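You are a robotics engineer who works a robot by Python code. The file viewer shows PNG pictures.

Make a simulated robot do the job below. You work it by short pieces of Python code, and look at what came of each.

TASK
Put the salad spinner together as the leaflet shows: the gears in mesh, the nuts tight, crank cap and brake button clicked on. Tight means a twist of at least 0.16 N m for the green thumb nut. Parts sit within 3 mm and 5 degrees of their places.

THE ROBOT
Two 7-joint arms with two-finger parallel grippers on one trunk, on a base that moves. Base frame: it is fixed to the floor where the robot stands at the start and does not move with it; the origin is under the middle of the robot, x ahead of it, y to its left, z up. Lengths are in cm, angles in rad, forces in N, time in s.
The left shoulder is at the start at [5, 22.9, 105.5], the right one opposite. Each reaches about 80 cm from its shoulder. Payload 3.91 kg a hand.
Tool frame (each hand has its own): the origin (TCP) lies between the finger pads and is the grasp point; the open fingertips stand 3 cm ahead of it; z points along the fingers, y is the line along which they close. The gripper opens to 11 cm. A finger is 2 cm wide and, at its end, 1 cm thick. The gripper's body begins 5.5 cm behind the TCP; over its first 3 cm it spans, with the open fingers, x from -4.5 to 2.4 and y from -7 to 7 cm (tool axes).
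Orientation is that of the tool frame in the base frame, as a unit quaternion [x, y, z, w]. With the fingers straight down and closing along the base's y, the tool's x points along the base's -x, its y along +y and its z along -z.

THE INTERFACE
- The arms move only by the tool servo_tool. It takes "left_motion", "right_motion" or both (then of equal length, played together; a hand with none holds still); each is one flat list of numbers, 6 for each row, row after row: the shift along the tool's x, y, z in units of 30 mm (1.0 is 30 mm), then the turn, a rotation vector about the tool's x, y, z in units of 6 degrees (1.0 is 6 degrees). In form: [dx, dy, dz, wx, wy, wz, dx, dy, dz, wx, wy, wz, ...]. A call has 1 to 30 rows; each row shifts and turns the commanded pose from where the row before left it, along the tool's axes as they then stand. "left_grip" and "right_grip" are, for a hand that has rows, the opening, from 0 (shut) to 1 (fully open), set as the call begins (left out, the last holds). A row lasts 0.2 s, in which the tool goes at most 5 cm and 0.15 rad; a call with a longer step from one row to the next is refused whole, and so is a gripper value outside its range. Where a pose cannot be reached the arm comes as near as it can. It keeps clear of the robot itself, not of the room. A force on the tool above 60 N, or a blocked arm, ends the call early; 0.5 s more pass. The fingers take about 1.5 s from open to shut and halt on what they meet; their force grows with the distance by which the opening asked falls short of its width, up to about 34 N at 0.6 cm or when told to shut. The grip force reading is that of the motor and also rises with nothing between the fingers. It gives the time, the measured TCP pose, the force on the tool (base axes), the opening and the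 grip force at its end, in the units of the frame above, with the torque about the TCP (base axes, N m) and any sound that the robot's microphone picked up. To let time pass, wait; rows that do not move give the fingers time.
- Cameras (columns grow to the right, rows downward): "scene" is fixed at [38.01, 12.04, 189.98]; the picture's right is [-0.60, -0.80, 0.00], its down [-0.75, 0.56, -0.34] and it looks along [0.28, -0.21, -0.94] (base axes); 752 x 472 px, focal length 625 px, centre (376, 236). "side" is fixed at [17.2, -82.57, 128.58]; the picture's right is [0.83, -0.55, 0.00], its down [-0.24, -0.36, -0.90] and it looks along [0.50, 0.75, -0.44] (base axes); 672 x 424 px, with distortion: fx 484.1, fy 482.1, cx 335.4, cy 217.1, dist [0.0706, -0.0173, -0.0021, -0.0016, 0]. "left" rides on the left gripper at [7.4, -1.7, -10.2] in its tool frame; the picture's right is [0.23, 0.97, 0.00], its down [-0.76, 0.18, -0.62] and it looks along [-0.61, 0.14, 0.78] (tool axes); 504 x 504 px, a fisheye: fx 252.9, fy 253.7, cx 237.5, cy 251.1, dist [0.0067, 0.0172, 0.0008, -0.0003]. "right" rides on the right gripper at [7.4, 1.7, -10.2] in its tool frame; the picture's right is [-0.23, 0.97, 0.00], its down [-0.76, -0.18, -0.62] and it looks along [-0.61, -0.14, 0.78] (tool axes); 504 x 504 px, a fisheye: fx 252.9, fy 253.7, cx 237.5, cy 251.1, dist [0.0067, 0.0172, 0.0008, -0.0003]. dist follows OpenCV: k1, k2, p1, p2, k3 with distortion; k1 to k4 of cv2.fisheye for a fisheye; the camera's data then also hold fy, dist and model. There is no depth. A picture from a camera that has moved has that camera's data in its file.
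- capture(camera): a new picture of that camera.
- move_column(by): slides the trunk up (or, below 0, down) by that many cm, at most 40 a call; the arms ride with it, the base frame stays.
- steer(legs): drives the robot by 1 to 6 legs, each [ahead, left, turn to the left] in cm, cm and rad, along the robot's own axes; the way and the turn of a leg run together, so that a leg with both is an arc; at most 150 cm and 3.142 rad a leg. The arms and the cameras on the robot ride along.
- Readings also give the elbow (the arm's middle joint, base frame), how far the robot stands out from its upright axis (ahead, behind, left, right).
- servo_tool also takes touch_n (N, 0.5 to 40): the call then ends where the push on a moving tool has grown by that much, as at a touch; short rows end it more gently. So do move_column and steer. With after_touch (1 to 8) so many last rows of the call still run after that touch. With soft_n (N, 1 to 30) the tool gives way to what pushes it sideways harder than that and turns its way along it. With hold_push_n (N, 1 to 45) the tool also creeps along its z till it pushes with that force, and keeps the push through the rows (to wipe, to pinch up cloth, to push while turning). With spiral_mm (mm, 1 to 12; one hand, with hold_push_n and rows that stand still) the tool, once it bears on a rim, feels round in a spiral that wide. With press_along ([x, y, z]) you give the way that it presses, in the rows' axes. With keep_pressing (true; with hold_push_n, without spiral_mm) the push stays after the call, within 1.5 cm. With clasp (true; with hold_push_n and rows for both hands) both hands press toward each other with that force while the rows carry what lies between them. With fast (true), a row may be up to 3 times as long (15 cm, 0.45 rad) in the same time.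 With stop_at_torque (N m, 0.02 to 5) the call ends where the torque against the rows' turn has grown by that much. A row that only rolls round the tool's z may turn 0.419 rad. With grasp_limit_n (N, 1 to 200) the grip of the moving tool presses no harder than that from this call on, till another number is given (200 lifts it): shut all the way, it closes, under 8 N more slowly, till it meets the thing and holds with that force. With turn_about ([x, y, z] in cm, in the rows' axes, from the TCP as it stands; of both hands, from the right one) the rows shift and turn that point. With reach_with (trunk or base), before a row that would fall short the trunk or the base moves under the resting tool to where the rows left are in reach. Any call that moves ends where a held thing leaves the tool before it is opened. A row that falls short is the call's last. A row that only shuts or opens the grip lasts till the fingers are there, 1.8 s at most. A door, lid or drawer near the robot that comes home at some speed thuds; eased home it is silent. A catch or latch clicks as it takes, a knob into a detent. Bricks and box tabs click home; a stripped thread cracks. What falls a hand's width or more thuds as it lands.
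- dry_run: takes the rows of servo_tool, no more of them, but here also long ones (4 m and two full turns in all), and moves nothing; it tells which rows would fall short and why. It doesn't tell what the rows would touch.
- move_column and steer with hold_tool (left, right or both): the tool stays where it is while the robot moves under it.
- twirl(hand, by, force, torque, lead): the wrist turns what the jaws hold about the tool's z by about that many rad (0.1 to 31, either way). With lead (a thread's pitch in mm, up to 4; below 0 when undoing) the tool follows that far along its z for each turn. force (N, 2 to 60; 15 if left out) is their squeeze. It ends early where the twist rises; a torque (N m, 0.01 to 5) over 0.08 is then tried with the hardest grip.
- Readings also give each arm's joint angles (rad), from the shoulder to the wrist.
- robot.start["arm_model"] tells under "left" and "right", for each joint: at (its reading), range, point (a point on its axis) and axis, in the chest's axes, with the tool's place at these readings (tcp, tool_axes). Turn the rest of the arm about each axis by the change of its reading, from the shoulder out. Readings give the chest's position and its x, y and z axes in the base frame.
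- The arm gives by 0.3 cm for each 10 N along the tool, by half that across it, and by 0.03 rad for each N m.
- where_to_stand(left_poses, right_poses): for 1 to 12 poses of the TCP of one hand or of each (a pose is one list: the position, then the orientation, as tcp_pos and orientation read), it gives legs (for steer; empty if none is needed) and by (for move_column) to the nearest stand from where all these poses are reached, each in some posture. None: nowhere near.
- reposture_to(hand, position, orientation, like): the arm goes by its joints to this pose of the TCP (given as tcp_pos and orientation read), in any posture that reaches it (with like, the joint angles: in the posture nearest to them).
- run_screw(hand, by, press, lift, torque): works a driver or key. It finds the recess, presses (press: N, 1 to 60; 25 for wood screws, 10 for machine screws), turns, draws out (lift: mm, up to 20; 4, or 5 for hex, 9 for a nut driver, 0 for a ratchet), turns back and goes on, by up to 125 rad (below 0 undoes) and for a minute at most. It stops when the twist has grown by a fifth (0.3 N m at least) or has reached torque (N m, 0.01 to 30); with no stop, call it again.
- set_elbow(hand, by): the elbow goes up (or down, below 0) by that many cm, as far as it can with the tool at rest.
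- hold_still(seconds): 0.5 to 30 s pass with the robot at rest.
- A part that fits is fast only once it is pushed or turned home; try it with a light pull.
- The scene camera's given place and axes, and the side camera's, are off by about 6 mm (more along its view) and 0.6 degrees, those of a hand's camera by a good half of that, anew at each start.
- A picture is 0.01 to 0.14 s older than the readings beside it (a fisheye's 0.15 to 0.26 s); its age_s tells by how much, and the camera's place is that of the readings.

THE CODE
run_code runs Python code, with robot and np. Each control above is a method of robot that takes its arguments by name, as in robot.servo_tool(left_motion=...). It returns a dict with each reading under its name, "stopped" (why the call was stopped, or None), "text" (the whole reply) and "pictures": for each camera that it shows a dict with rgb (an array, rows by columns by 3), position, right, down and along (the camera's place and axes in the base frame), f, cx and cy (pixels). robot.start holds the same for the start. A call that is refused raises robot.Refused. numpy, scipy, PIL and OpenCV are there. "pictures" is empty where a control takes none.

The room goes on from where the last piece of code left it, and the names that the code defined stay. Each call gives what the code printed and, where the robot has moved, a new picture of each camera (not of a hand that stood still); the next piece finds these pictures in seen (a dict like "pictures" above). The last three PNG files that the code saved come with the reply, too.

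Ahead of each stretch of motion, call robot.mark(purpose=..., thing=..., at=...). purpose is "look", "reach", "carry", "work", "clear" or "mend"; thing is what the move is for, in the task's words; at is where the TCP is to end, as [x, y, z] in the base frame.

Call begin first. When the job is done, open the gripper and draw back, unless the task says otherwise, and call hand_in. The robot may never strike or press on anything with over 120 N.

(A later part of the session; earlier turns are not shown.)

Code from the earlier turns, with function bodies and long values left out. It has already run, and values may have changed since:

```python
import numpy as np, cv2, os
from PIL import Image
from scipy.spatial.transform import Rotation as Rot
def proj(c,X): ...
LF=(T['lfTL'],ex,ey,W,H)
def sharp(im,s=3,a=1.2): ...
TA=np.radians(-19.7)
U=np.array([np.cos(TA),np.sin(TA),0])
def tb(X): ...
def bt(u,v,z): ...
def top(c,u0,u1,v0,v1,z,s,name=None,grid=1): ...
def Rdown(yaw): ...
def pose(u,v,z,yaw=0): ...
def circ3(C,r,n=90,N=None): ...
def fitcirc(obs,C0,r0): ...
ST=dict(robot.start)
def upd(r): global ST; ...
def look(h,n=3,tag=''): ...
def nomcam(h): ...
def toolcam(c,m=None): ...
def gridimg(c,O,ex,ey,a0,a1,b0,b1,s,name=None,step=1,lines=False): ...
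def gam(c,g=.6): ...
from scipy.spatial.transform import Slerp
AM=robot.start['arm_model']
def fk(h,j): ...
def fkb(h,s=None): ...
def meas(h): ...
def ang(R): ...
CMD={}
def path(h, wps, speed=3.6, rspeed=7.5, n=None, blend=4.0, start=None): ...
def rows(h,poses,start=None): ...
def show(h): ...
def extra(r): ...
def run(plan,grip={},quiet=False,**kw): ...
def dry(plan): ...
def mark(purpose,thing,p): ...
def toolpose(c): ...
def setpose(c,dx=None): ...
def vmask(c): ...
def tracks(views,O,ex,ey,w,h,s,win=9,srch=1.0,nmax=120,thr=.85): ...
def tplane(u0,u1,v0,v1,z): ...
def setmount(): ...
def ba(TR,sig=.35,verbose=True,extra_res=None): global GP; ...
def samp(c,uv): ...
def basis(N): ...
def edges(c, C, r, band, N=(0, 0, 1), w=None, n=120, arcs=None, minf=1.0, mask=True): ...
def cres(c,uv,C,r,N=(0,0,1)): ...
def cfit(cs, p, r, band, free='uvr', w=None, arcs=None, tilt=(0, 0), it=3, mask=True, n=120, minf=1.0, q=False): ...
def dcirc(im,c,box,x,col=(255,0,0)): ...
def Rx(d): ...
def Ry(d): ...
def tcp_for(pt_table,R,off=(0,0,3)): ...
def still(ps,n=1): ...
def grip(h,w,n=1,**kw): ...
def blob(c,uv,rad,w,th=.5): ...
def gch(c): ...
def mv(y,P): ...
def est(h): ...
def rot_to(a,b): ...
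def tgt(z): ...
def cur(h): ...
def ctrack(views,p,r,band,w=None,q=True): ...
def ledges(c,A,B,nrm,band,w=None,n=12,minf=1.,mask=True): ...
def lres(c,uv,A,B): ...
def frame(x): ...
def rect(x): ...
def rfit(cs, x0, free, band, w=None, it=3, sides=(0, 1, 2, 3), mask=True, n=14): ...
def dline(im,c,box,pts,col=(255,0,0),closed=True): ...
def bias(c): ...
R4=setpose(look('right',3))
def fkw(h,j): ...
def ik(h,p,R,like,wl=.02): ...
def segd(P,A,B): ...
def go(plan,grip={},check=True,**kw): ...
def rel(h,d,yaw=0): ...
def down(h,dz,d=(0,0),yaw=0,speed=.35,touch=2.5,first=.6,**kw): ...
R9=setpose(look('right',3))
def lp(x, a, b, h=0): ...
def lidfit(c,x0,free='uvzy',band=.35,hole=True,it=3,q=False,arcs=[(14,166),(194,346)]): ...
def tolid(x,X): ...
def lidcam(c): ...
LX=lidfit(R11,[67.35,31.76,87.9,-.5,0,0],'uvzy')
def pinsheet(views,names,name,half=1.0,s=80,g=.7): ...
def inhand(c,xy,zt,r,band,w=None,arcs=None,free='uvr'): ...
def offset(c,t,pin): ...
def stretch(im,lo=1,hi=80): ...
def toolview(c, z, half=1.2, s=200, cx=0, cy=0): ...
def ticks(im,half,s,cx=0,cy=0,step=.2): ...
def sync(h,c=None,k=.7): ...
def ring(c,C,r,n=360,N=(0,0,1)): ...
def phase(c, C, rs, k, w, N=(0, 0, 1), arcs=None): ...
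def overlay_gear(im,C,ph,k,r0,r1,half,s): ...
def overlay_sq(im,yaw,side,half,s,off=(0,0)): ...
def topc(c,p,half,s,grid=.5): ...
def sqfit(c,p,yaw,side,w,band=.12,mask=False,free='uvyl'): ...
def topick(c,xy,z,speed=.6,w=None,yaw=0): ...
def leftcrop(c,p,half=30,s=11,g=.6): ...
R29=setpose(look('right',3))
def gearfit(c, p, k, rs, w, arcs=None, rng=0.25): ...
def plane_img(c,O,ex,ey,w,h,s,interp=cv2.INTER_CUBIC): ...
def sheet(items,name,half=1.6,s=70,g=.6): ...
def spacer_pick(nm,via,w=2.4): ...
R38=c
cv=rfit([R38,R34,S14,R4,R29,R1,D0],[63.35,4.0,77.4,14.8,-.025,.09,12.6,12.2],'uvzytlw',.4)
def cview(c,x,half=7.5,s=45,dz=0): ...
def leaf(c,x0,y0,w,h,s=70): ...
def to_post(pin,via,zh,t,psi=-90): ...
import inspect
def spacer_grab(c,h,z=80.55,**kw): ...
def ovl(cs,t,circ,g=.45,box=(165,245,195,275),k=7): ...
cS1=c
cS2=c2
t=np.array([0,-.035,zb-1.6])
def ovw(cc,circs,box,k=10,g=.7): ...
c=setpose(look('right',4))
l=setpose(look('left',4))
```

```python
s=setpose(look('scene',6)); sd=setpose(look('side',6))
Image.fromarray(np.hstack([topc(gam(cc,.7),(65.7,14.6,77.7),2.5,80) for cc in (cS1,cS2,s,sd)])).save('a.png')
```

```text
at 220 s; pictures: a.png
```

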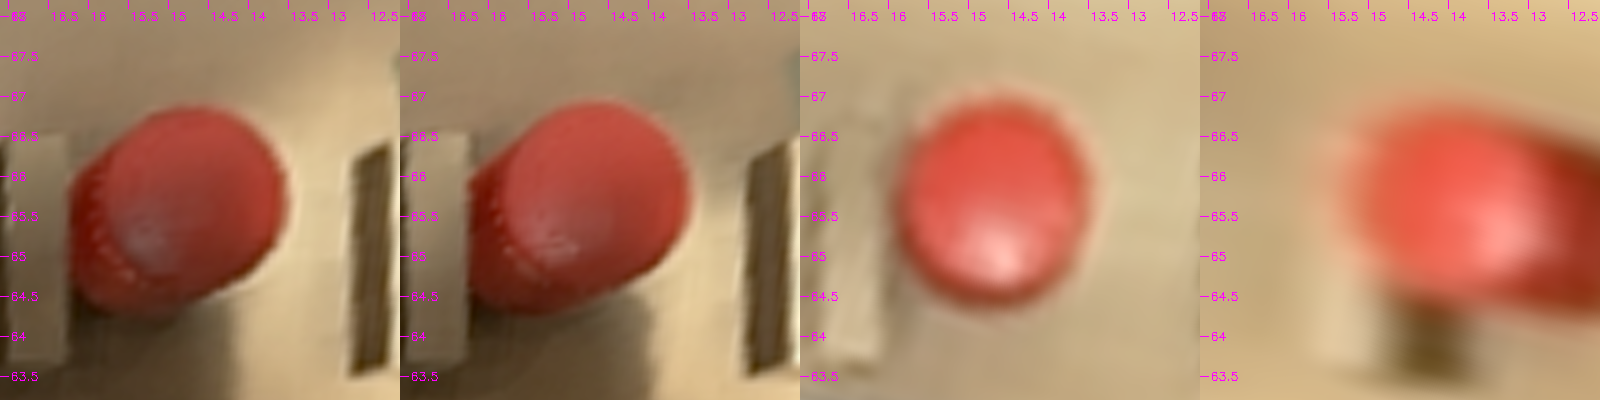

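```python
p0=cur('right')
for sg,end in ((-1,-270),(1,90),(1,82)):
    pl=path('right',[(p0+[0,0,5],Rdown(-90)),((67,31,100),Rdown(-90+sg*55)),((66.3,21,100),Rdown(-90+sg*125)),((65.75,14.7,96),Rdown(end)),((65.75,14.7,80),Rdown(end))],speed=3.9,rspeed=8.3,blend=3)
    dry({'right':pl})
    j=np.array(ST['right_joint_angles'] if 'right_joint_angles' in ST else ST['right_joints'])
    for p,R in pl: j,e=ik('right',p,R,j)
    print(end,j.round(2),e)
```

```text
30 every row is in reach
Traceback (most recent call last):
  File "code102", line 5, in <module>
    j=np.array(ST['right_joint_angles'] if 'right_joint_angles' in ST else ST['right_joints'])
                                                                           ~~^^^^^^^^^^^^^^^^
KeyError: 'right_joints'
at 220 s; pictures: scene, side
```

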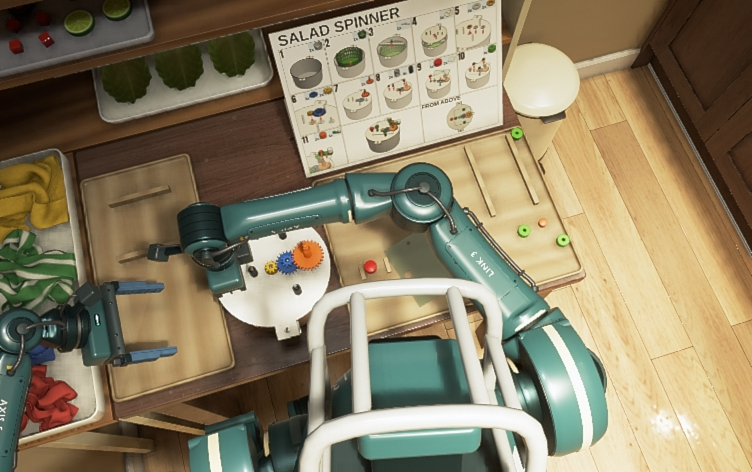

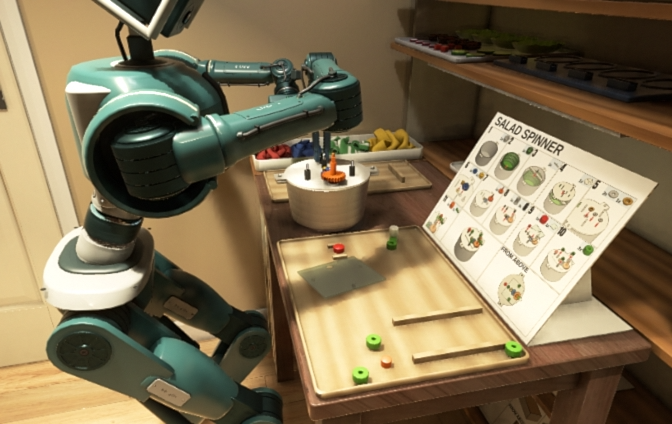

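```python
print([k for k in ST]); JK={h:[k for k in ST if h in k and 'joint' in k][0] for h in ('left','right')}; print(JK)
for sg,end in ((-1,-270),(-1,-262),(1,90),(1,82)):
    pl=path('right',[(p0+[0,0,5],Rdown(-90)),((67,31,100),Rdown(-90+sg*55)),((66.3,21,100),Rdown(-90+sg*125)),((65.75,14.7,96),Rdown(end)),((65.75,14.7,80),Rdown(end))],speed=3.9,rspeed=8.3,blend=3)
    dry({'right':pl})
    j=np.array(ST[JK['right']])
    for p,R in pl: j,e=ik('right',p,R,j)
    print(end,j.round(2),e)
```

```text
['stopped', 'text', 'time', 'left_tcp_pos', 'left_orientation', 'left_wrist_force', 'left_torque', 'left_grip_width', 'left_gripper_force', 'left_joint angles', 'left_elbow', 'right_tcp_pos', 'right_orientation', 'right_wrist_force', 'right_torque', 'right_grip_width', 'right_gripper_force', 'right_joint angles', 'right_elbow', 'trunk travel left (down, up)', 'robot x, y, heading', 'stands out', 'chest position', 'chest axes', 'pictures', 'arm_model', "left joints allow a turn about the tool's z of", 'left_mean force', 'right_mean force', 'stopped in row 7 (left hand)', "right joints allow a turn about the tool's z of", 'right hand out of reach, approached as far as the arm can', 'stopped in row 10 (right hand)', 'stopped in row 8 (left hand)', 'stopped in row 8 (right hand)', 'stopped in row 12 (right hand)', 'stopped in row 6 (right hand)', 'stopped in row 7 (right hand)', 'stopped in row 3 (right hand)', 'stopped in row 9 (right hand)', 'stopped in row 11 (right hand)', 'stopped in row 18 (right hand)', 'stopped in row 17 (right hand)']
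{'left': 'left_joint angles', 'right': 'right_joint angles'}
30 every row is in reach
-270 [ 2.19  0.08 -2.45  2.01 -1.12  0.66  2.98] 4.098538394177658e-06
30 every row is in reach
-262 [ 1.92  0.31 -2.16  2.01 -1.44  1.01  2.98] 2.5220159685581848e-05
30 right hand would fall short: row 24, 25, 27, 28 (row 24: joint 6, 7 at its end (1 is at the shoulder); short by 0.3 cm and 0.052 rad; another posture of the arm reaches the last pose; with reach_with the robot looks for a place from which the rows are in reach)
90 [ 1.9   0.31 -2.14  2.07 -1.57  1.04 -2.98] 1.9053333513326292
30 right hand would fall short: row 26 (row 26: joint 7 at its end (1 is at the shoulder); short by 2.9 cm and 0.017 rad; another posture of the arm reaches the last pose; with reach_with the robot looks for a place from which the rows are in reach)
82 [ 1.75  0.4  -1.98  2.02 -1.57  1.19 -2.98] 0.3064241696425161
at 220 s; pictures: scene, side
```

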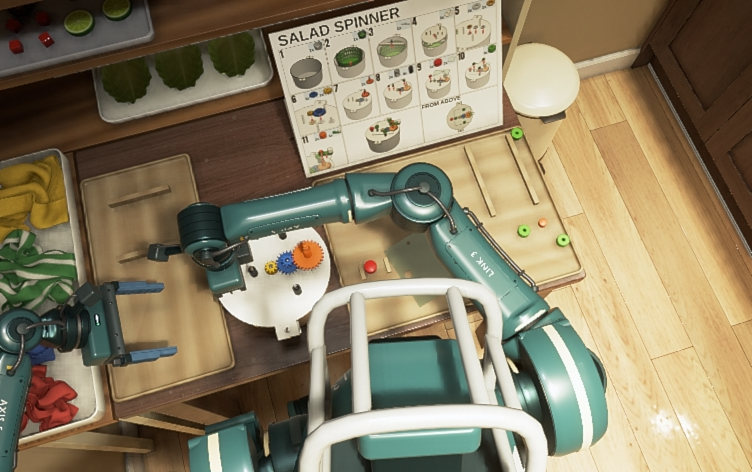

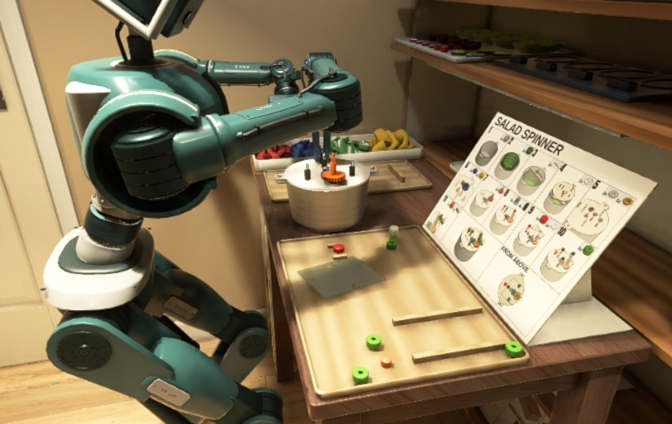

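```python
print(LF)
s=setpose(look('scene',10)); sd=setpose(look('side',10))
Image.fromarray(np.clip(leaf(s,-1,-1,44,34,30),0,255).astype(np.uint8)).save('a.png')
Image.fromarray(np.clip(leaf(sd,-1,-1,44,34,30),0,255).astype(np.uint8)).save('b.png')
Image.fromarray(np.hstack([cview(gam(cc,.8),cv) for cc in (s,sd)])).save('c.png')
```

```text
(array([103.9992781 , -14.45338198, 102.94473849]), array([-0.33764507, -0.94122114, -0.00992885]), array([-0.4733956 ,  0.17524277, -0.8632419 ]), np.float64(41.87711474383346), np.float64(30.02779396961454))
at 220 s; pictures: a.png, b.png, c.png
```

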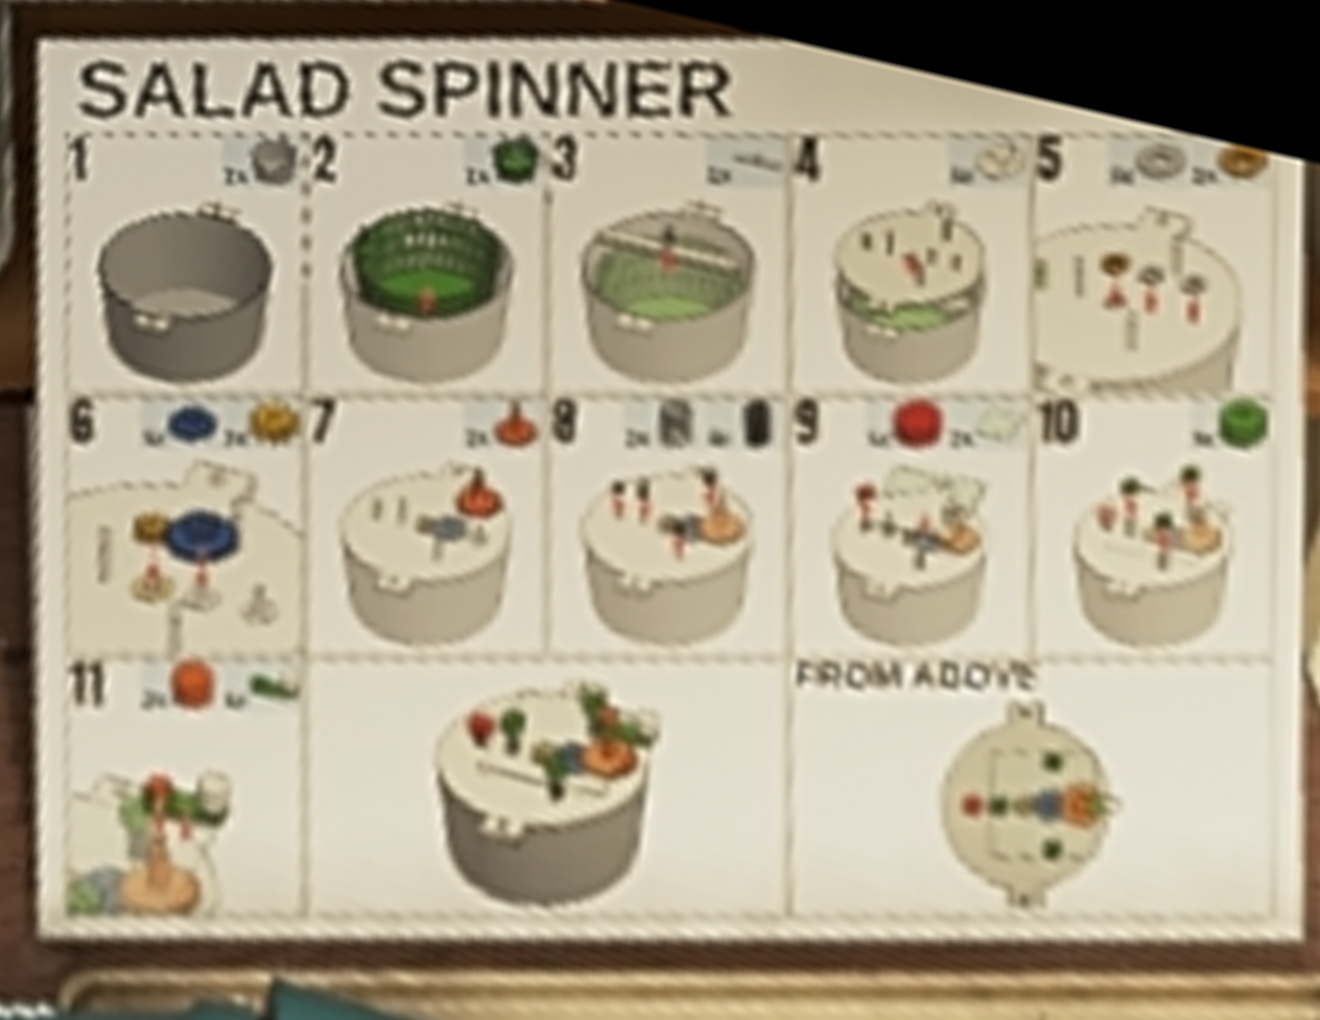

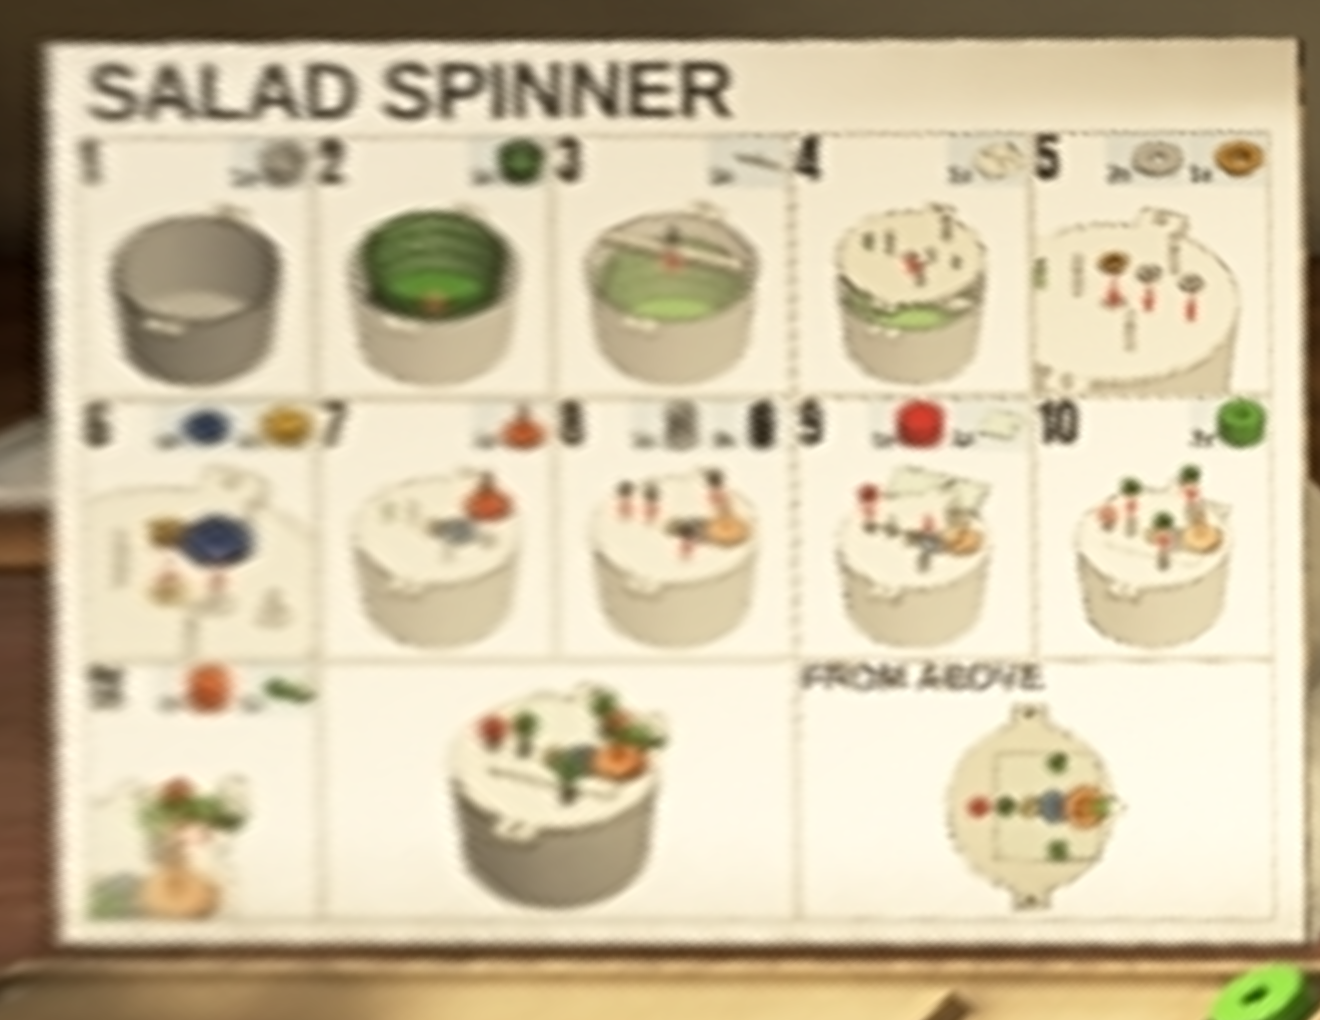

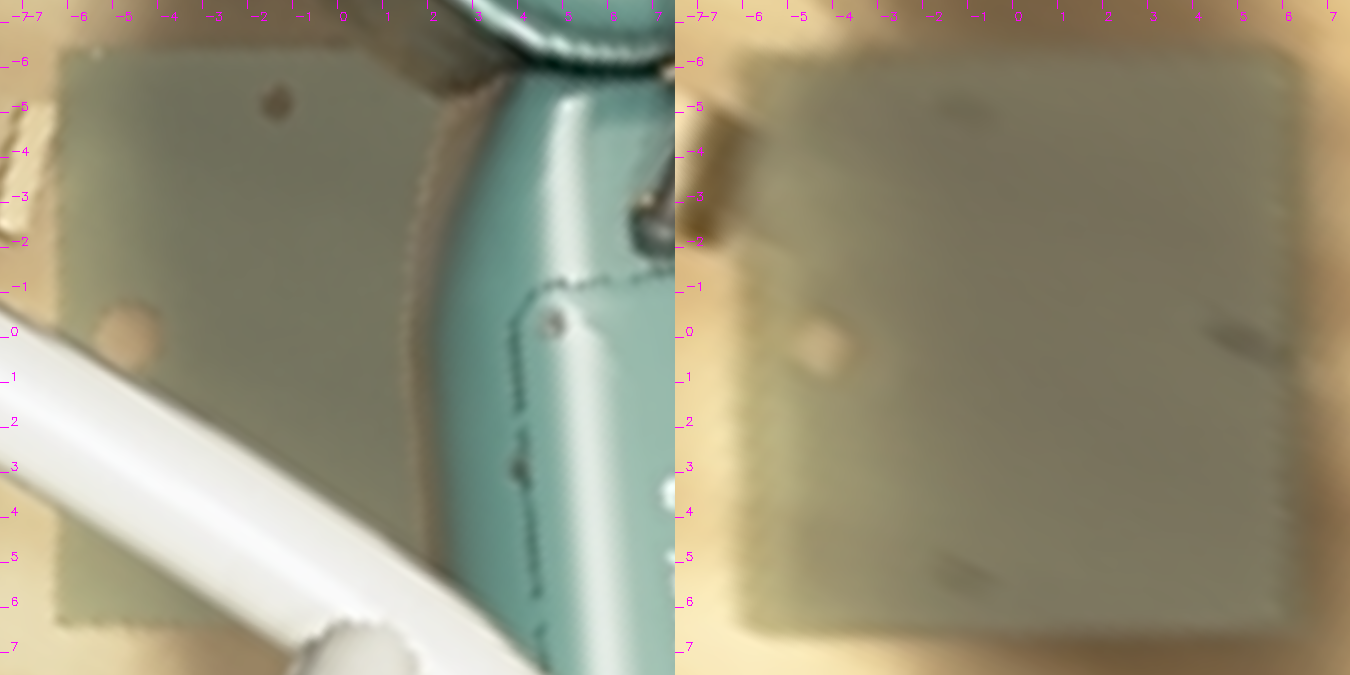

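```python
V=[(k,v) for k,v in globals().items() if isinstance(v,dict) and 'rgb' in v and v.get('hand') in('right','left')]
out=[]
for k,v in V:
    try:
        q=np.array(proj(v,bt(*cv[:3]))).ravel()
        if 10<q[0]<494 and 5<q[1]<300: out.append((k,tb(v['position']).round(1),q.round(0)))
    except Exception as e: print(k,e)
for o in out: print(o)
```

```text
L0 can't multiply sequence by non-int of type 'numpy.float64'
R0 can't multiply sequence by non-int of type 'numpy.float64'
c can't multiply sequence by non-int of type 'numpy.float64'
L1 can't multiply sequence by non-int of type 'numpy.float64'
R1 can't multiply sequence by non-int of type 'numpy.float64'
L2 can't multiply sequence by non-int of type 'numpy.float64'
L3 can't multiply sequence by non-int of type 'numpy.float64'
L4 can't multiply sequence by non-int of type 'numpy.float64'
tc can't multiply sequence by non-int of type 'numpy.float64'
L5 can't multiply sequence by non-int of type 'numpy.float64'
L6 can't multiply sequence by non-int of type 'numpy.float64'
L7 can't multiply sequence by non-int of type 'numpy.float64'
L8 can't multiply sequence by non-int of type 'numpy.float64'
R2 can't multiply sequence by non-int of type 'numpy.float64'
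R3 can't multiply sequence by non-int of type 'numpy.float64'
R4 can't multiply sequence by non-int of type 'numpy.float64'
R5 can't multiply sequence by non-int of type 'numpy.float64'
R6 can't multiply sequence by non-int of type 'numpy.float64'
R7 can't multiply sequence by non-int of type 'numpy.float64'
R8 can't multiply sequence by non-int of type 'numpy.float64'
L9 can't multiply sequence by non-int of type 'numpy.float64'
L10 can't multiply sequence by non-int of type 'numpy.float64'
L11 can't multiply sequence by non-int of type 'numpy.float64'
L12 can't multiply sequence by non-int of type 'numpy.float64'
L13 can't multiply sequence by non-int of type 'numpy.float64'
L14 can't multiply sequence by non-int of type 'numpy.float64'
L15 can't multiply sequence by non-int of type 'numpy.float64'
R9 can't multiply sequence by non-int of type 'numpy.float64'
R10 can't multiply sequence by non-int of type 'numpy.float64'
R11 can't multiply sequence by non-int of type 'numpy.float64'
L16 can't multiply sequence by non-int of type 'numpy.float64'
R12 can't multiply sequence by non-int of type 'numpy.float64'
R13 can't multiply sequence by non-int of type 'numpy.float64'
L17 can't multiply sequence by non-int of type 'numpy.float64'
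R14 can't multiply sequence by non-int of type 'numpy.float64'
R15 can't multiply sequence by non-int of type 'numpy.float64'
R16 can't multiply sequence by non-int of type 'numpy.float64'
R16b can't multiply sequence by non-int of type 'numpy.float64'
L18 can't multiply sequence by non-int of type 'numpy.float64'
R17 can't multiply sequence by non-int of type 'numpy.float64'
R18 can't multiply sequence by non-int of type 'numpy.float64'
R19 can't multiply sequence by non-int of type 'numpy.float64'
R20 can't multiply sequence by non-int of type 'numpy.float64'
L19 can't multiply sequence by non-int of type 'numpy.float64'
R21 can't multiply sequence by non-int of type 'numpy.float64'
L20 can't multiply sequence by non-int of type 'numpy.float64'
R22 can't multiply sequence by non-int of type 'numpy.float64'
R23 can't multiply sequence by non-int of type 'numpy.float64'
L21 can't multiply sequence by non-int of type 'numpy.float64'
R24 can't multiply sequence by non-int of type 'numpy.float64'
R25 can't multiply sequence by non-int of type 'numpy.float64'
L22 can't multiply sequence by non-int of type 'numpy.float64'
R26 can't multiply sequence by non-int of type 'numpy.float64'
L23 can't multiply sequence by non-int of type 'numpy.float64'
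R27 can't multiply sequence by non-int of type 'numpy.float64'
L24 can't multiply sequence by non-int of type 'numpy.float64'
R28 can't multiply sequence by non-int of type 'numpy.float64'
R29 can't multiply sequence by non-int of type 'numpy.float64'
L25 can't multiply sequence by non-int of type 'numpy.float64'
R30 can't multiply sequence by non-int of type 'numpy.float64'
R31 can't multiply sequence by non-int of type 'numpy.float64'
L26 can't multiply sequence by non-int of type 'numpy.float64'
R32 can't multiply sequence by non-int of type 'numpy.float64'
L27 can't multiply sequence by non-int of type 'numpy.float64'
R33 can't multiply sequence by non-int of type 'numpy.float64'
R34 can't multiply sequence by non-int of type 'numpy.float64'
L28 can't multiply sequence by non-int of type 'numpy.float64'
R35 can't multiply sequence by non-int of type 'numpy.float64'
R36 can't multiply sequence by non-int of type 'numpy.float64'
L29 can't multiply sequence by non-int of type 'numpy.float64'
R37 can't multiply sequence by non-int of type 'numpy.float64'
L30 can't multiply sequence by non-int of type 'numpy.float64'
L31 can't multiply sequence by non-int of type 'numpy.float64'
R38 can't multiply sequence by non-int of type 'numpy.float64'
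c2 can't multiply sequence by non-int of type 'numpy.float64'
c3 can't multiply sequence by non-int of type 'numpy.float64'
cc can't multiply sequence by non-int of type 'numpy.float64'
cC1 can't multiply sequence by non-int of type 'numpy.float64'
cC2 can't multiply sequence by non-int of type 'numpy.float64'
l can't multiply sequence by non-int of type 'numpy.float64'
cS1 can't multiply sequence by non-int of type 'numpy.float64'
cS2 can't multiply sequence by non-int of type 'numpy.float64'
at 220 s; pictures: none, as the robot has not moved
```

```python
views=V
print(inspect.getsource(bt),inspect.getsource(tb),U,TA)
V=np.array([-U[1],U[0],0.]); print(V,cur('right'))
for k,v in views:
    q=np.array(proj(v,bt(*cv[:3]))).ravel()
    if 10<q[0]<494 and 5<q[1]<300: print(k,tb(v['position']).round(1),q.round(0))
```

```text
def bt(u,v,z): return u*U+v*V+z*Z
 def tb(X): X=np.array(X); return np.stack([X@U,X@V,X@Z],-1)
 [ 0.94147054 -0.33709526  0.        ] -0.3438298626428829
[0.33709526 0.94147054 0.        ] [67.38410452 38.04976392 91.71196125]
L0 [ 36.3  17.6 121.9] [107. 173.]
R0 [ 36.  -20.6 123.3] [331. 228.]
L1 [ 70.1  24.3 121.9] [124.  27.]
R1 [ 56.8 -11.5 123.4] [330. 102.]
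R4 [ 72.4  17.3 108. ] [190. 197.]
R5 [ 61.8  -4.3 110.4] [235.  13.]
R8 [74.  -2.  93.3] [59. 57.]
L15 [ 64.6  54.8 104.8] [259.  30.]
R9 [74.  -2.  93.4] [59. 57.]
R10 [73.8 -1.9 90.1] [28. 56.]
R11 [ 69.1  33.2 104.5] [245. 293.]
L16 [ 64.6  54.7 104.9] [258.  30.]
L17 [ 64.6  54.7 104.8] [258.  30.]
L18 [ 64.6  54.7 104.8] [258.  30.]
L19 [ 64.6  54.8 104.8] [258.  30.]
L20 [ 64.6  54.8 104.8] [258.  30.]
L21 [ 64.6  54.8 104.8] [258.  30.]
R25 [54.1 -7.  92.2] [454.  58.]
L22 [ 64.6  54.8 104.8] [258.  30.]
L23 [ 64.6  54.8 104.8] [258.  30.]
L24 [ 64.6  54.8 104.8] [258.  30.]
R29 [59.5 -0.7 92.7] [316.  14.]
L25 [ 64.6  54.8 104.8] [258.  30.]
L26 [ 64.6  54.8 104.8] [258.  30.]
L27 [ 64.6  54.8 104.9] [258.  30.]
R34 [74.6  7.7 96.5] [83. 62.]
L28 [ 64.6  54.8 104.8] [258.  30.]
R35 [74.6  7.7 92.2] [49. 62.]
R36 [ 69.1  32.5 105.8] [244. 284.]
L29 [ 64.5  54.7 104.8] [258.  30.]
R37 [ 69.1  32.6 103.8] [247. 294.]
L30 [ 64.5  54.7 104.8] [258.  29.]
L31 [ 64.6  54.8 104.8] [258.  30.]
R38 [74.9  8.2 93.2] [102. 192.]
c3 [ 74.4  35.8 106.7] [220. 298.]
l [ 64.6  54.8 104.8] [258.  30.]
at 220 s; pictures: none, as the robot has not moved
```

```python
ims=[cview(gam(cc,.9),cv,s=40) for cc in (R38,R4,R9,R29)]
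Image.fromarray(np.vstack([np.hstack(ims[:2]),np.hstack(ims[2:])])).save('a.png')
```

```text
at 220 s; pictures: a.png
```

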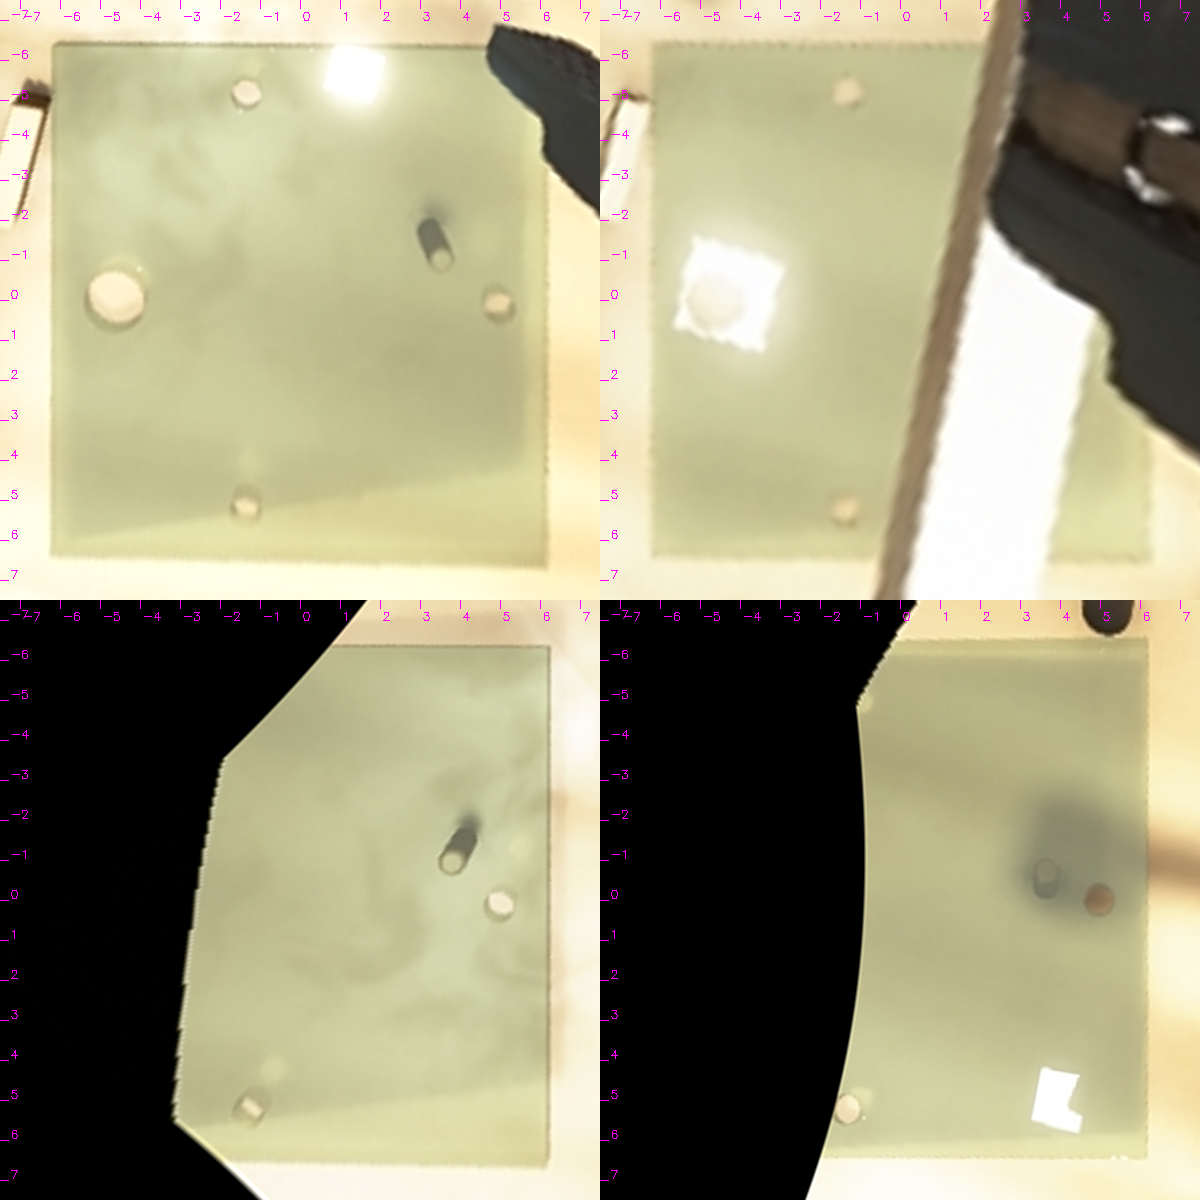

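```python
print(ST['trunk travel left (down, up)'],ST['stands out'])
def Rflat(hd,pitch=0,yup=True,roll=0):
    a=np.radians(hd); p=np.radians(pitch); z=bt(np.cos(a)*np.cos(p),np.sin(a)*np.cos(p),-np.sin(p)); x=bt(-np.sin(a),np.cos(a),0)*(1 if yup else -1)
    return Rot.from_matrix(np.c_[x,np.cross(z,x),z])*Rot.from_euler('z',roll,degrees=True)
def sim(h,wps,j=None,start=None):
    j=np.array(ST[JK[h]]) if j is None else j; p0,R0=start or CMD[h]
    for p,R in wps:
        P=bt(*p); sl=Slerp([0,1],Rot.concatenate([R0,R])); em=0
        for f in np.linspace(0,1,12)[1:]: j,e=ik(h,p0+f*(P-p0),sl(f),j); em=max(em,e)
        pts=fkw(h,j)[2]; print(h,np.round(p,1),j.round(2),'err',round(em,2),'elbow',tb(pts[3]).round(0),'wrist',tb(pts[5]).round(0)); p0,R0=P,R
    return j
RW=[((67.4,38,99),Rdown(-90)),((62,15,99),Rdown(-90)),((56,-2,90),Rflat(5,45)),((52.5,-3.5,80),Rflat(10,12)),((57,-2.8,78.5),Rflat(10,12)),((58,-2,92),Rflat(25,5)),((63,6,102),Rflat(70,0)),((66,15,104),Rflat(118,0))]
LW=[((64,40,100),Rdown(90)),((65.75,14.7,99),Rdown(90)),((65.75,14.7,80),Rdown(90)),((65.75,14.7,99),Rdown(90)),((67.25,37.8,93),Rdown(90)),((66,39,102),Rflat(-30,60,False)),((64,34,104),Rflat(-115,0,False)),((62,28,104),Rflat(-115,0,False)),((60.8,36.5,98),Rflat(-57,0,False)),((60.8,36.5,90),Rflat(-57,0,False))]
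sim('right',RW); sim('left',LW)
for h,W in (('right',RW),('left',LW)): dry({h:[(bt(*p),R) for p,R in W]})
```

```text
[-27.5, 22.8] [43.0, 29.5, 59.6, 29.5]
right [67.4 38.  99. ] [ 1.84 -0.32 -1.45  1.13 -1.36  1.71 -0.1 ] err 0.0 elbow [ 63.   9. 113.] wrist [ 67.  38. 118.]
right [62 15 99] [ 1.79  0.45 -1.36  2.06 -1.25  1.75  0.09] err 0.0 elbow [ 63. -14. 112.] wrist [ 62.  15. 118.]
right [56 -2 90] [ 0.63  1.03 -0.37  2.49 -1.89  1.82 -0.64] err 11.92 elbow [ 46. -29.  93.] wrist [ 58.  -6. 109.]
right [52.5 -3.5 80. ] [-0.94  1.27 -0.59  2.49 -1.59 -1.09 -2.7 ] err 12.85 elbow [ 27. -32.  98.] wrist [34. -7. 83.]
right [57.  -2.8 78.5] [-0.83  1.11 -0.46  2.48 -1.36 -0.86 -2.87] err 0.86 elbow [ 25. -30.  94.] wrist [39. -6. 82.]
right [58 -2 92] [-1.13  2.36 -0.37  2.49 -1.51 -1.76 -2.18] err 5.84 elbow [ 55. -25. 113.] wrist [ 44. -14.  87.]
right [ 63   6 102] [-0.36  2.55 -0.23  2.47 -1.76 -1.15 -1.37] err 5.75 elbow [ 45. -21. 129.] wrist [ 56. -12. 102.]
right [ 66  15 104] [-0.92  2.55  0.62  1.84 -2.48 -1.29 -0.63] err 0.0 elbow [ 57. -19. 120.] wrist [ 75.  -2. 104.]
left [ 64  40 100] [ 2.09  0.96 -1.67  2.16 -1.14  1.68 -0.36] err 0.0 elbow [ 52.  67. 115.] wrist [ 64.  40. 119.]
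left [65.8 14.7 99. ] [ 2.03  0.12 -1.65  1.68 -1.12  1.5  -0.04] err 0.0 elbow [ 63.  45. 119.] wrist [ 66.  15. 118.]
left [65.8 14.7 80. ] [ 1.74  0.05 -1.95  1.74 -1.45  1.19  0.07] err 0.0 elbow [ 66.  43. 110.] wrist [66. 15. 99.]
left [65.8 14.7 99. ] [ 2.03  0.12 -1.65  1.68 -1.12  1.5  -0.04] err 0.0 elbow [ 63.  45. 119.] wrist [ 66.  15. 118.]
left [67.2 37.8 93. ] [ 1.97  0.86 -1.81  2.12 -1.31  1.5  -0.35] err 0.0 elbow [ 55.  65. 114.] wrist [ 67.  38. 112.]
left [ 66  39 102] [ 2.12  1.19 -1.61  2.38 -1.43  1.34 -0.84] err 0.0 elbow [ 47.  71. 113.] wrist [ 58.  44. 118.]
left [ 64  34 104] [ 1.12  1.12 -1.07  1.93 -0.2   1.26 -2.98] err 0.0 elbow [ 49.  70. 100.] wrist [ 72.  51. 104.]
left [ 62  28 104] [ 1.14  1.02 -1.1   2.05 -0.26  1.05 -2.93] err 0.0 elbow [52. 68. 99.] wrist [ 70.  45. 104.]
left [60.8 36.5 98. ] [ 0.22 -0.34  0.74  2.49 -1.63  1.99 -2.25] err 2.62 elbow [43. 34. 77.] wrist [53. 54. 97.]
left [60.8 36.5 90. ] [-0.14 -0.38  0.66  2.47 -1.67  1.8  -2.59] err 2.41 elbow [32. 33. 76.] wrist [50. 52. 90.]
8 right hand would fall short: row 3, 4, 5, 6, 7, 8 (row 3: joint 4 at its end (1 is at the shoulder); short by 11.8 cm and 0.471 rad; another posture of the arm reaches the last pose; with reach_with the robot looks for a place from which the rows are in reach)
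10 left hand would fall short: row 1, 2, 3, 4, 5, 6, 7, 8, 9, 10 (row 1: the arm would meet the other arm; short by 6.6 cm and 0.419 rad; another posture of the arm reaches the last pose; with reach_with the robot looks for a place from which the rows are in reach)
at 220 s; pictures: scene, side
```

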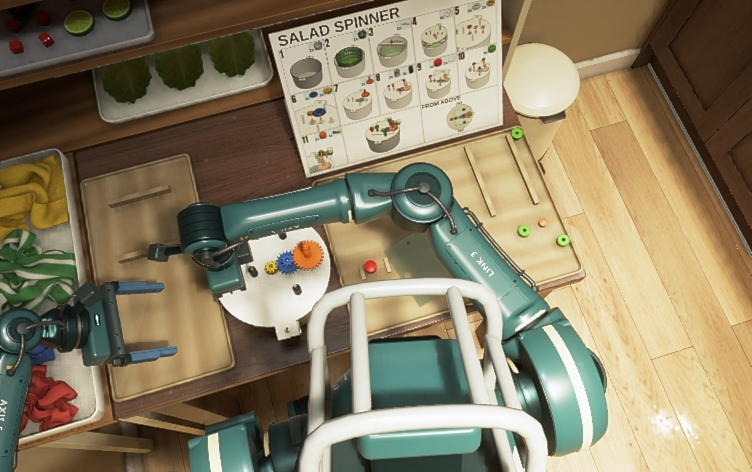

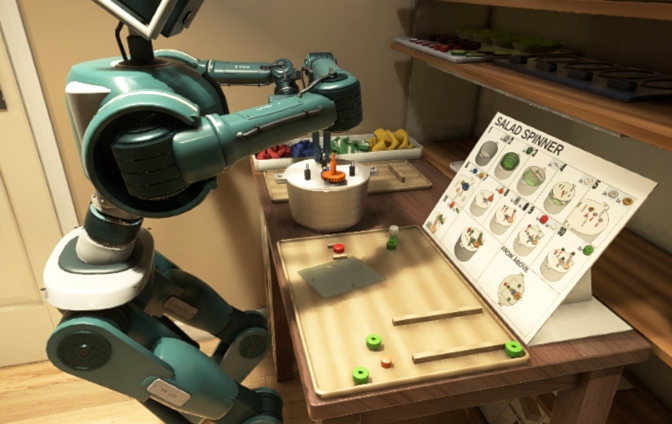

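```python
def shift(W,du,dv=0): return [((p[0]+du,p[1]+dv,p[2]),R) for p,R in W]
def fine(h,W,n=30,start=None):
    p0,R0=start or CMD[h]; out=[]; k=max(1,n//len(W))
    for p,R in W:
        P=bt(*p); sl=Slerp([0,1],Rot.concatenate([R0,R]))
        for f in np.linspace(0,1,k+1)[1:]: out.append((p0+f*(P-p0),sl(f)))
        p0,R0=P,R
    return out
for du in (12,15):
    RW=[((67.4-du,38,98),Rdown(-90)),((56,12,97),Rdown(-160)),((55,-2,88),Rflat(10,50,False,-45)),((52.5,-3.5,80),Rflat(10,12,False)),((57,-2.8,78.5),Rflat(10,12,False)),((58,-2,88),Rflat(25,5,False)),((59,6,100),Rflat(70,0,False)),((60,15,104),Rflat(115,0,False))]
    sim('right',shift(RW,du)); dry({'right':fine('right',shift(RW,du))})
```

```text
right [67.4 38.  98. ] [ 1.82 -0.31 -1.46  1.14 -1.37  1.7  -0.09] err 0.0 elbow [ 63.   9. 113.] wrist [ 67.  38. 117.]
right [68 12 97] [ 1.84  0.54 -1.53  1.94 -1.29  1.66  1.06] err 0.0 elbow [ 61. -17. 113.] wrist [ 68.  12. 116.]
right [67 -2 88] [ 0.26  0.4  -0.08  2.49 -2.63  1.99  1.1 ] err 2.23 elbow [ 44. -15.  78.] wrist [ 58.  -5. 103.]
right [64.5 -3.5 80. ] [-0.58 -0.38  0.36  2.44 -2.17  0.81  0.49] err 3.63 elbow [20.  8. 80.] wrist [46. -7. 84.]
right [69.  -2.8 78.5] [-0.42 -0.38  0.34  2.31 -2.28  0.8   0.52] err 0.0 elbow [25.  8. 78.] wrist [51. -6. 82.]
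right [70 -2 88] [-0.24 -0.17  0.4   2.42 -2.12  1.08  0.72] err 0.0 elbow [29.  2. 75.] wrist [ 53. -10.  90.]
right [ 71   6 100] [ 0.31  0.13  0.26  2.18 -1.59  1.5   0.95] err 0.0 elbow [46. -7. 77.] wrist [ 65. -12. 100.]
right [ 72  15 104] [ 0.75  0.02 -0.04  1.6  -1.24  1.84  0.82] err 0.0 elbow [57. -3. 84.] wrist [ 80.  -2. 104.]
24 right hand would fall short: row 9, 10, 11, 12, 13, 14, 15, 16, 17, 18 (row 9: joint 4 at its end (1 is at the shoulder); short by 3.2 cm and 0.227 rad; another posture of the arm reaches the last pose; with reach_with the robot looks for a place from which the rows are in reach)
right [67.4 38.  98. ] [ 1.82 -0.31 -1.46  1.14 -1.37  1.7  -0.09] err 0.0 elbow [ 63.   9. 113.] wrist [ 67.  38. 117.]
right [71 12 97] [ 1.83  0.52 -1.54  1.82 -1.31  1.67  0.97] err 0.0 elbow [ 62. -16. 113.] wrist [ 71.  12. 116.]
right [70 -2 88] [ 1.53  1.26 -1.66  2.48 -2.33  1.19  1.99] err 0.0 elbow [ 46. -32. 105.] wrist [ 58.  -4. 103.]
right [67.5 -3.5 80. ] [-0.46 -0.38  0.36  2.38 -2.27  0.84  0.55] err 1.25 elbow [24.  8. 79.] wrist [49. -7. 84.]
right [72.  -2.8 78.5] [-0.31 -0.38  0.34  2.25 -2.36  0.82  0.56] err 0.0 elbow [28.  8. 77.] wrist [54. -6. 82.]
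right [73 -2 88] [-0.13 -0.18  0.39  2.34 -2.17  1.1   0.72] err 0.0 elbow [33.  2. 75.] wrist [ 56. -10.  90.]
right [ 74   6 100] [ 0.39  0.09  0.26  2.07 -1.64  1.54  0.9 ] err 0.0 elbow [48. -6. 78.] wrist [ 68. -12. 100.]
right [ 75  15 104] [ 0.83 -0.02  0.    1.45 -1.29  1.9   0.76] err 0.0 elbow [59. -2. 86.] wrist [ 83.  -2. 104.]
24 right hand would fall short: row 10, 11, 12 (row 10: joint 4 at its end (1 is at the shoulder); short by 1.8 cm and 0.209 rad; another posture of the arm reaches the last pose; with reach_with the robot looks for a place from which the rows are in reach)
at 220 s; pictures: scene, side
```

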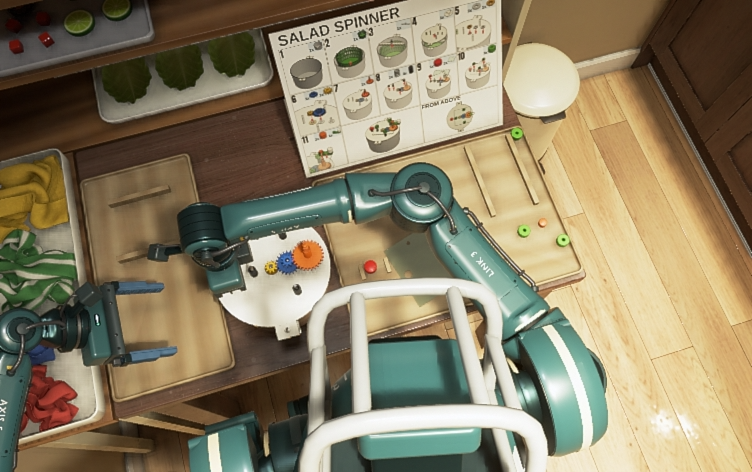

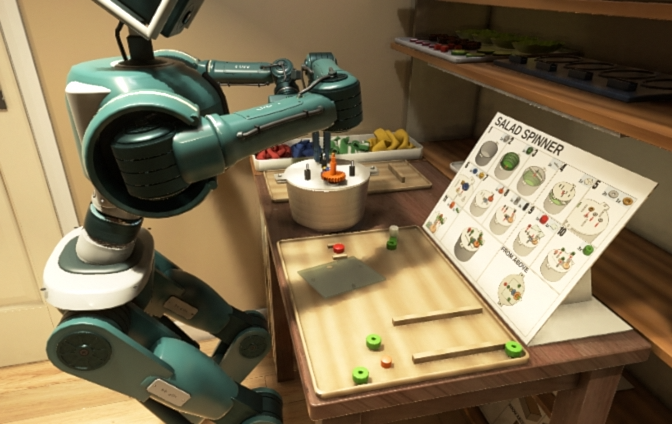

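```python
def postures(h,p,R,n=60,seed=0):
    rng=np.random.default_rng(seed); lo,hi=np.array(AM[h]['range']).T; out=[]
    for k in range(n):
        j,e=ik(h,bt(*p),R,lo+(hi-lo)*rng.random(7),wl=.005)
        if e<.02:
            m=np.minimum(j-lo,hi-j); out.append((np.delete(m,3).min(),j))
    out.sort(key=lambda a:-a[0]); sel=[]
    for m,j in out:
        if all(np.abs(j-k).max()>.6 for _,k in sel): sel.append((m,j))
    for m,j in sel[:5]: print('  ',round(m,2),j.round(2),'elbow',tb(fkw(h,j)[2][3]).round(0))
    return sel
du=15
for nm,h,p,R in (('pick ydown','right',(57,-2.8,78.5),Rflat(12,12,False)),('pick yup','right',(57,-2.8,78.5),Rflat(12,12,True)),('ho ydown','right',(58,15,104),Rflat(115,0,False)),('ho yup','right',(58,15,104),Rflat(115,0,True)),('Lho yup','left',(55,28,104),Rflat(-115,0,True)),('Lfin yup','left',(60.8,36.5,90),Rflat(-57,0,True)),('Lfin ydown','left',(60.8,36.5,90),Rflat(-57,0,False))):
    print(nm); postures(h,(p[0]+du,p[1],p[2]),R,40)
```

```text
pick ydown
   1.13 [ 0.43  1.2  -1.27  2.24 -0.83 -0.88  0.28] elbow [ 40. -31.  94.]
   0.83 [-0.32  0.78 -0.32  2.24 -0.52 -0.5  -0.44] elbow [ 29. -24.  84.]
   0.74 [-0.41  0.34 -0.03  2.24  0.24 -0.42 -1.51] elbow [ 25. -13.  78.]
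   0.68 [ 0.98  1.2  -1.89  2.24 -0.83 -1.03  0.44] elbow [ 45. -31.  98.]
   0.2 [-0.29  0.84 -0.37  2.24  2.56  0.53  2.8 ] elbow [ 30. -25.  85.]
pick yup
   0.74 [-0.41  0.42 -0.08  2.24  0.1  -0.41  1.83] elbow [ 25. -15.  79.]
   0.55 [ 0.83  1.21 -1.72  2.24  2.31  0.99  0.4 ] elbow [ 44. -31.  97.]
   0.54 [ 0.29  1.18 -1.11  2.24  2.32  0.84  0.23] elbow [ 39. -31.  93.]
   0.45 [-0.35  0.71 -0.26  2.24 -0.42 -0.46  2.55] elbow [ 28. -23.  82.]
   0.36 [ 1.14  1.18 -2.07  2.24 -0.83 -1.08 -2.64] elbow [ 46. -31.  99.]
ho ydown
   0.8 [ 1.63  0.74 -1.71  1.55  0.08  1.21 -0.1 ] elbow [ 59. -22. 107.]
   0.43 [ 0.84  0.31 -0.37  1.55  2.19 -1.57 -2.49] elbow [ 58. -12.  87.]
   0.25 [ 2.02  0.6  -2.31  1.55 -2.6  -1.32  2.69] elbow [ 59. -19. 116.]
   0.09 [ 2.11  0.52 -2.47  1.55  0.67  1.38 -0.54] elbow [ 59. -17. 118.]
   0.02 [-1.12  2.55  0.83  1.55 -2.6  -1.32  2.69] elbow [ 59. -19. 116.]
ho yup
   0.5 [ 0.87  0.38 -0.46  1.55  2.27 -1.51  0.6 ] elbow [ 58. -14.  88.]
   0.4 [ 0.92  0.46 -0.58  1.55 -0.77  1.44 -2.6 ] elbow [ 58. -16.  90.]
   0.22 [ 2.04  0.58 -2.35  1.55  0.57  1.33  2.67] elbow [ 59. -19. 116.]
   0.14 [ 1.93  0.65 -2.16  1.55 -2.72 -1.27 -0.36] elbow [ 59. -20. 113.]
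   0.02 [-1.13  2.54  0.85  1.55  0.52  1.31  2.71] elbow [ 59. -19. 116.]
Lho yup
   0.81 [ 1.67  0.88 -1.75  1.7   0.09  1.19 -0.12] elbow [ 56.  66. 107.]
   0.78 [ 1.18  0.83 -1.08  1.7  -0.32  1.23  0.24] elbow [56. 65. 98.]
   0.46 [ 0.75  0.41 -0.32  1.7   2.25 -1.55 -2.44] elbow [56. 55. 86.]
   0.19 [ 2.07  0.74 -2.32  1.7  -2.67 -1.28  2.7 ] elbow [ 57.  63. 116.]
   0.11 [ 2.15  0.68 -2.46  1.7   0.57  1.32 -0.52] elbow [ 57.  61. 118.]
Lfin yup
   1.45 [ 0.3   1.09 -0.6   2.03 -0.47  0.31 -0.05] elbow [41. 70. 91.]
   1.33 [ 0.75  1.24 -1.17  2.03  0.42  0.3  -0.84] elbow [44. 72. 97.]
   0.89 [ 0.05  0.49  0.01  2.03 -1.45  0.87  0.62] elbow [38. 58. 78.]
   0.49 [ 0.06  0.33  0.12  2.03  1.58 -1.04 -2.51] elbow [39. 53. 76.]
   0.43 [ 1.58  1.22 -2.13  2.03 -2.06 -0.5   1.77] elbow [ 47.  72. 105.]
Lfin ydown
   1.04 [ 0.05  0.65 -0.1   2.03  1.82 -0.7   0.57] elbow [38. 62. 81.]
   0.85 [ 1.22  1.26 -1.71  2.03  0.85  0.4   1.94] elbow [ 46.  72. 101.]
   0.59 [ 1.24  1.26 -1.74  2.03 -2.27 -0.4  -1.21] elbow [ 46.  72. 102.]
   0.49 [ 0.07  0.25  0.16  2.03 -1.6   1.12 -2.51] elbow [39. 51. 76.]
   0.42 [ 0.54  1.2  -0.92  2.03  0.1   0.28  2.58] elbow [43. 71. 95.]
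at 220 s; pictures: none, as the robot has not moved
```

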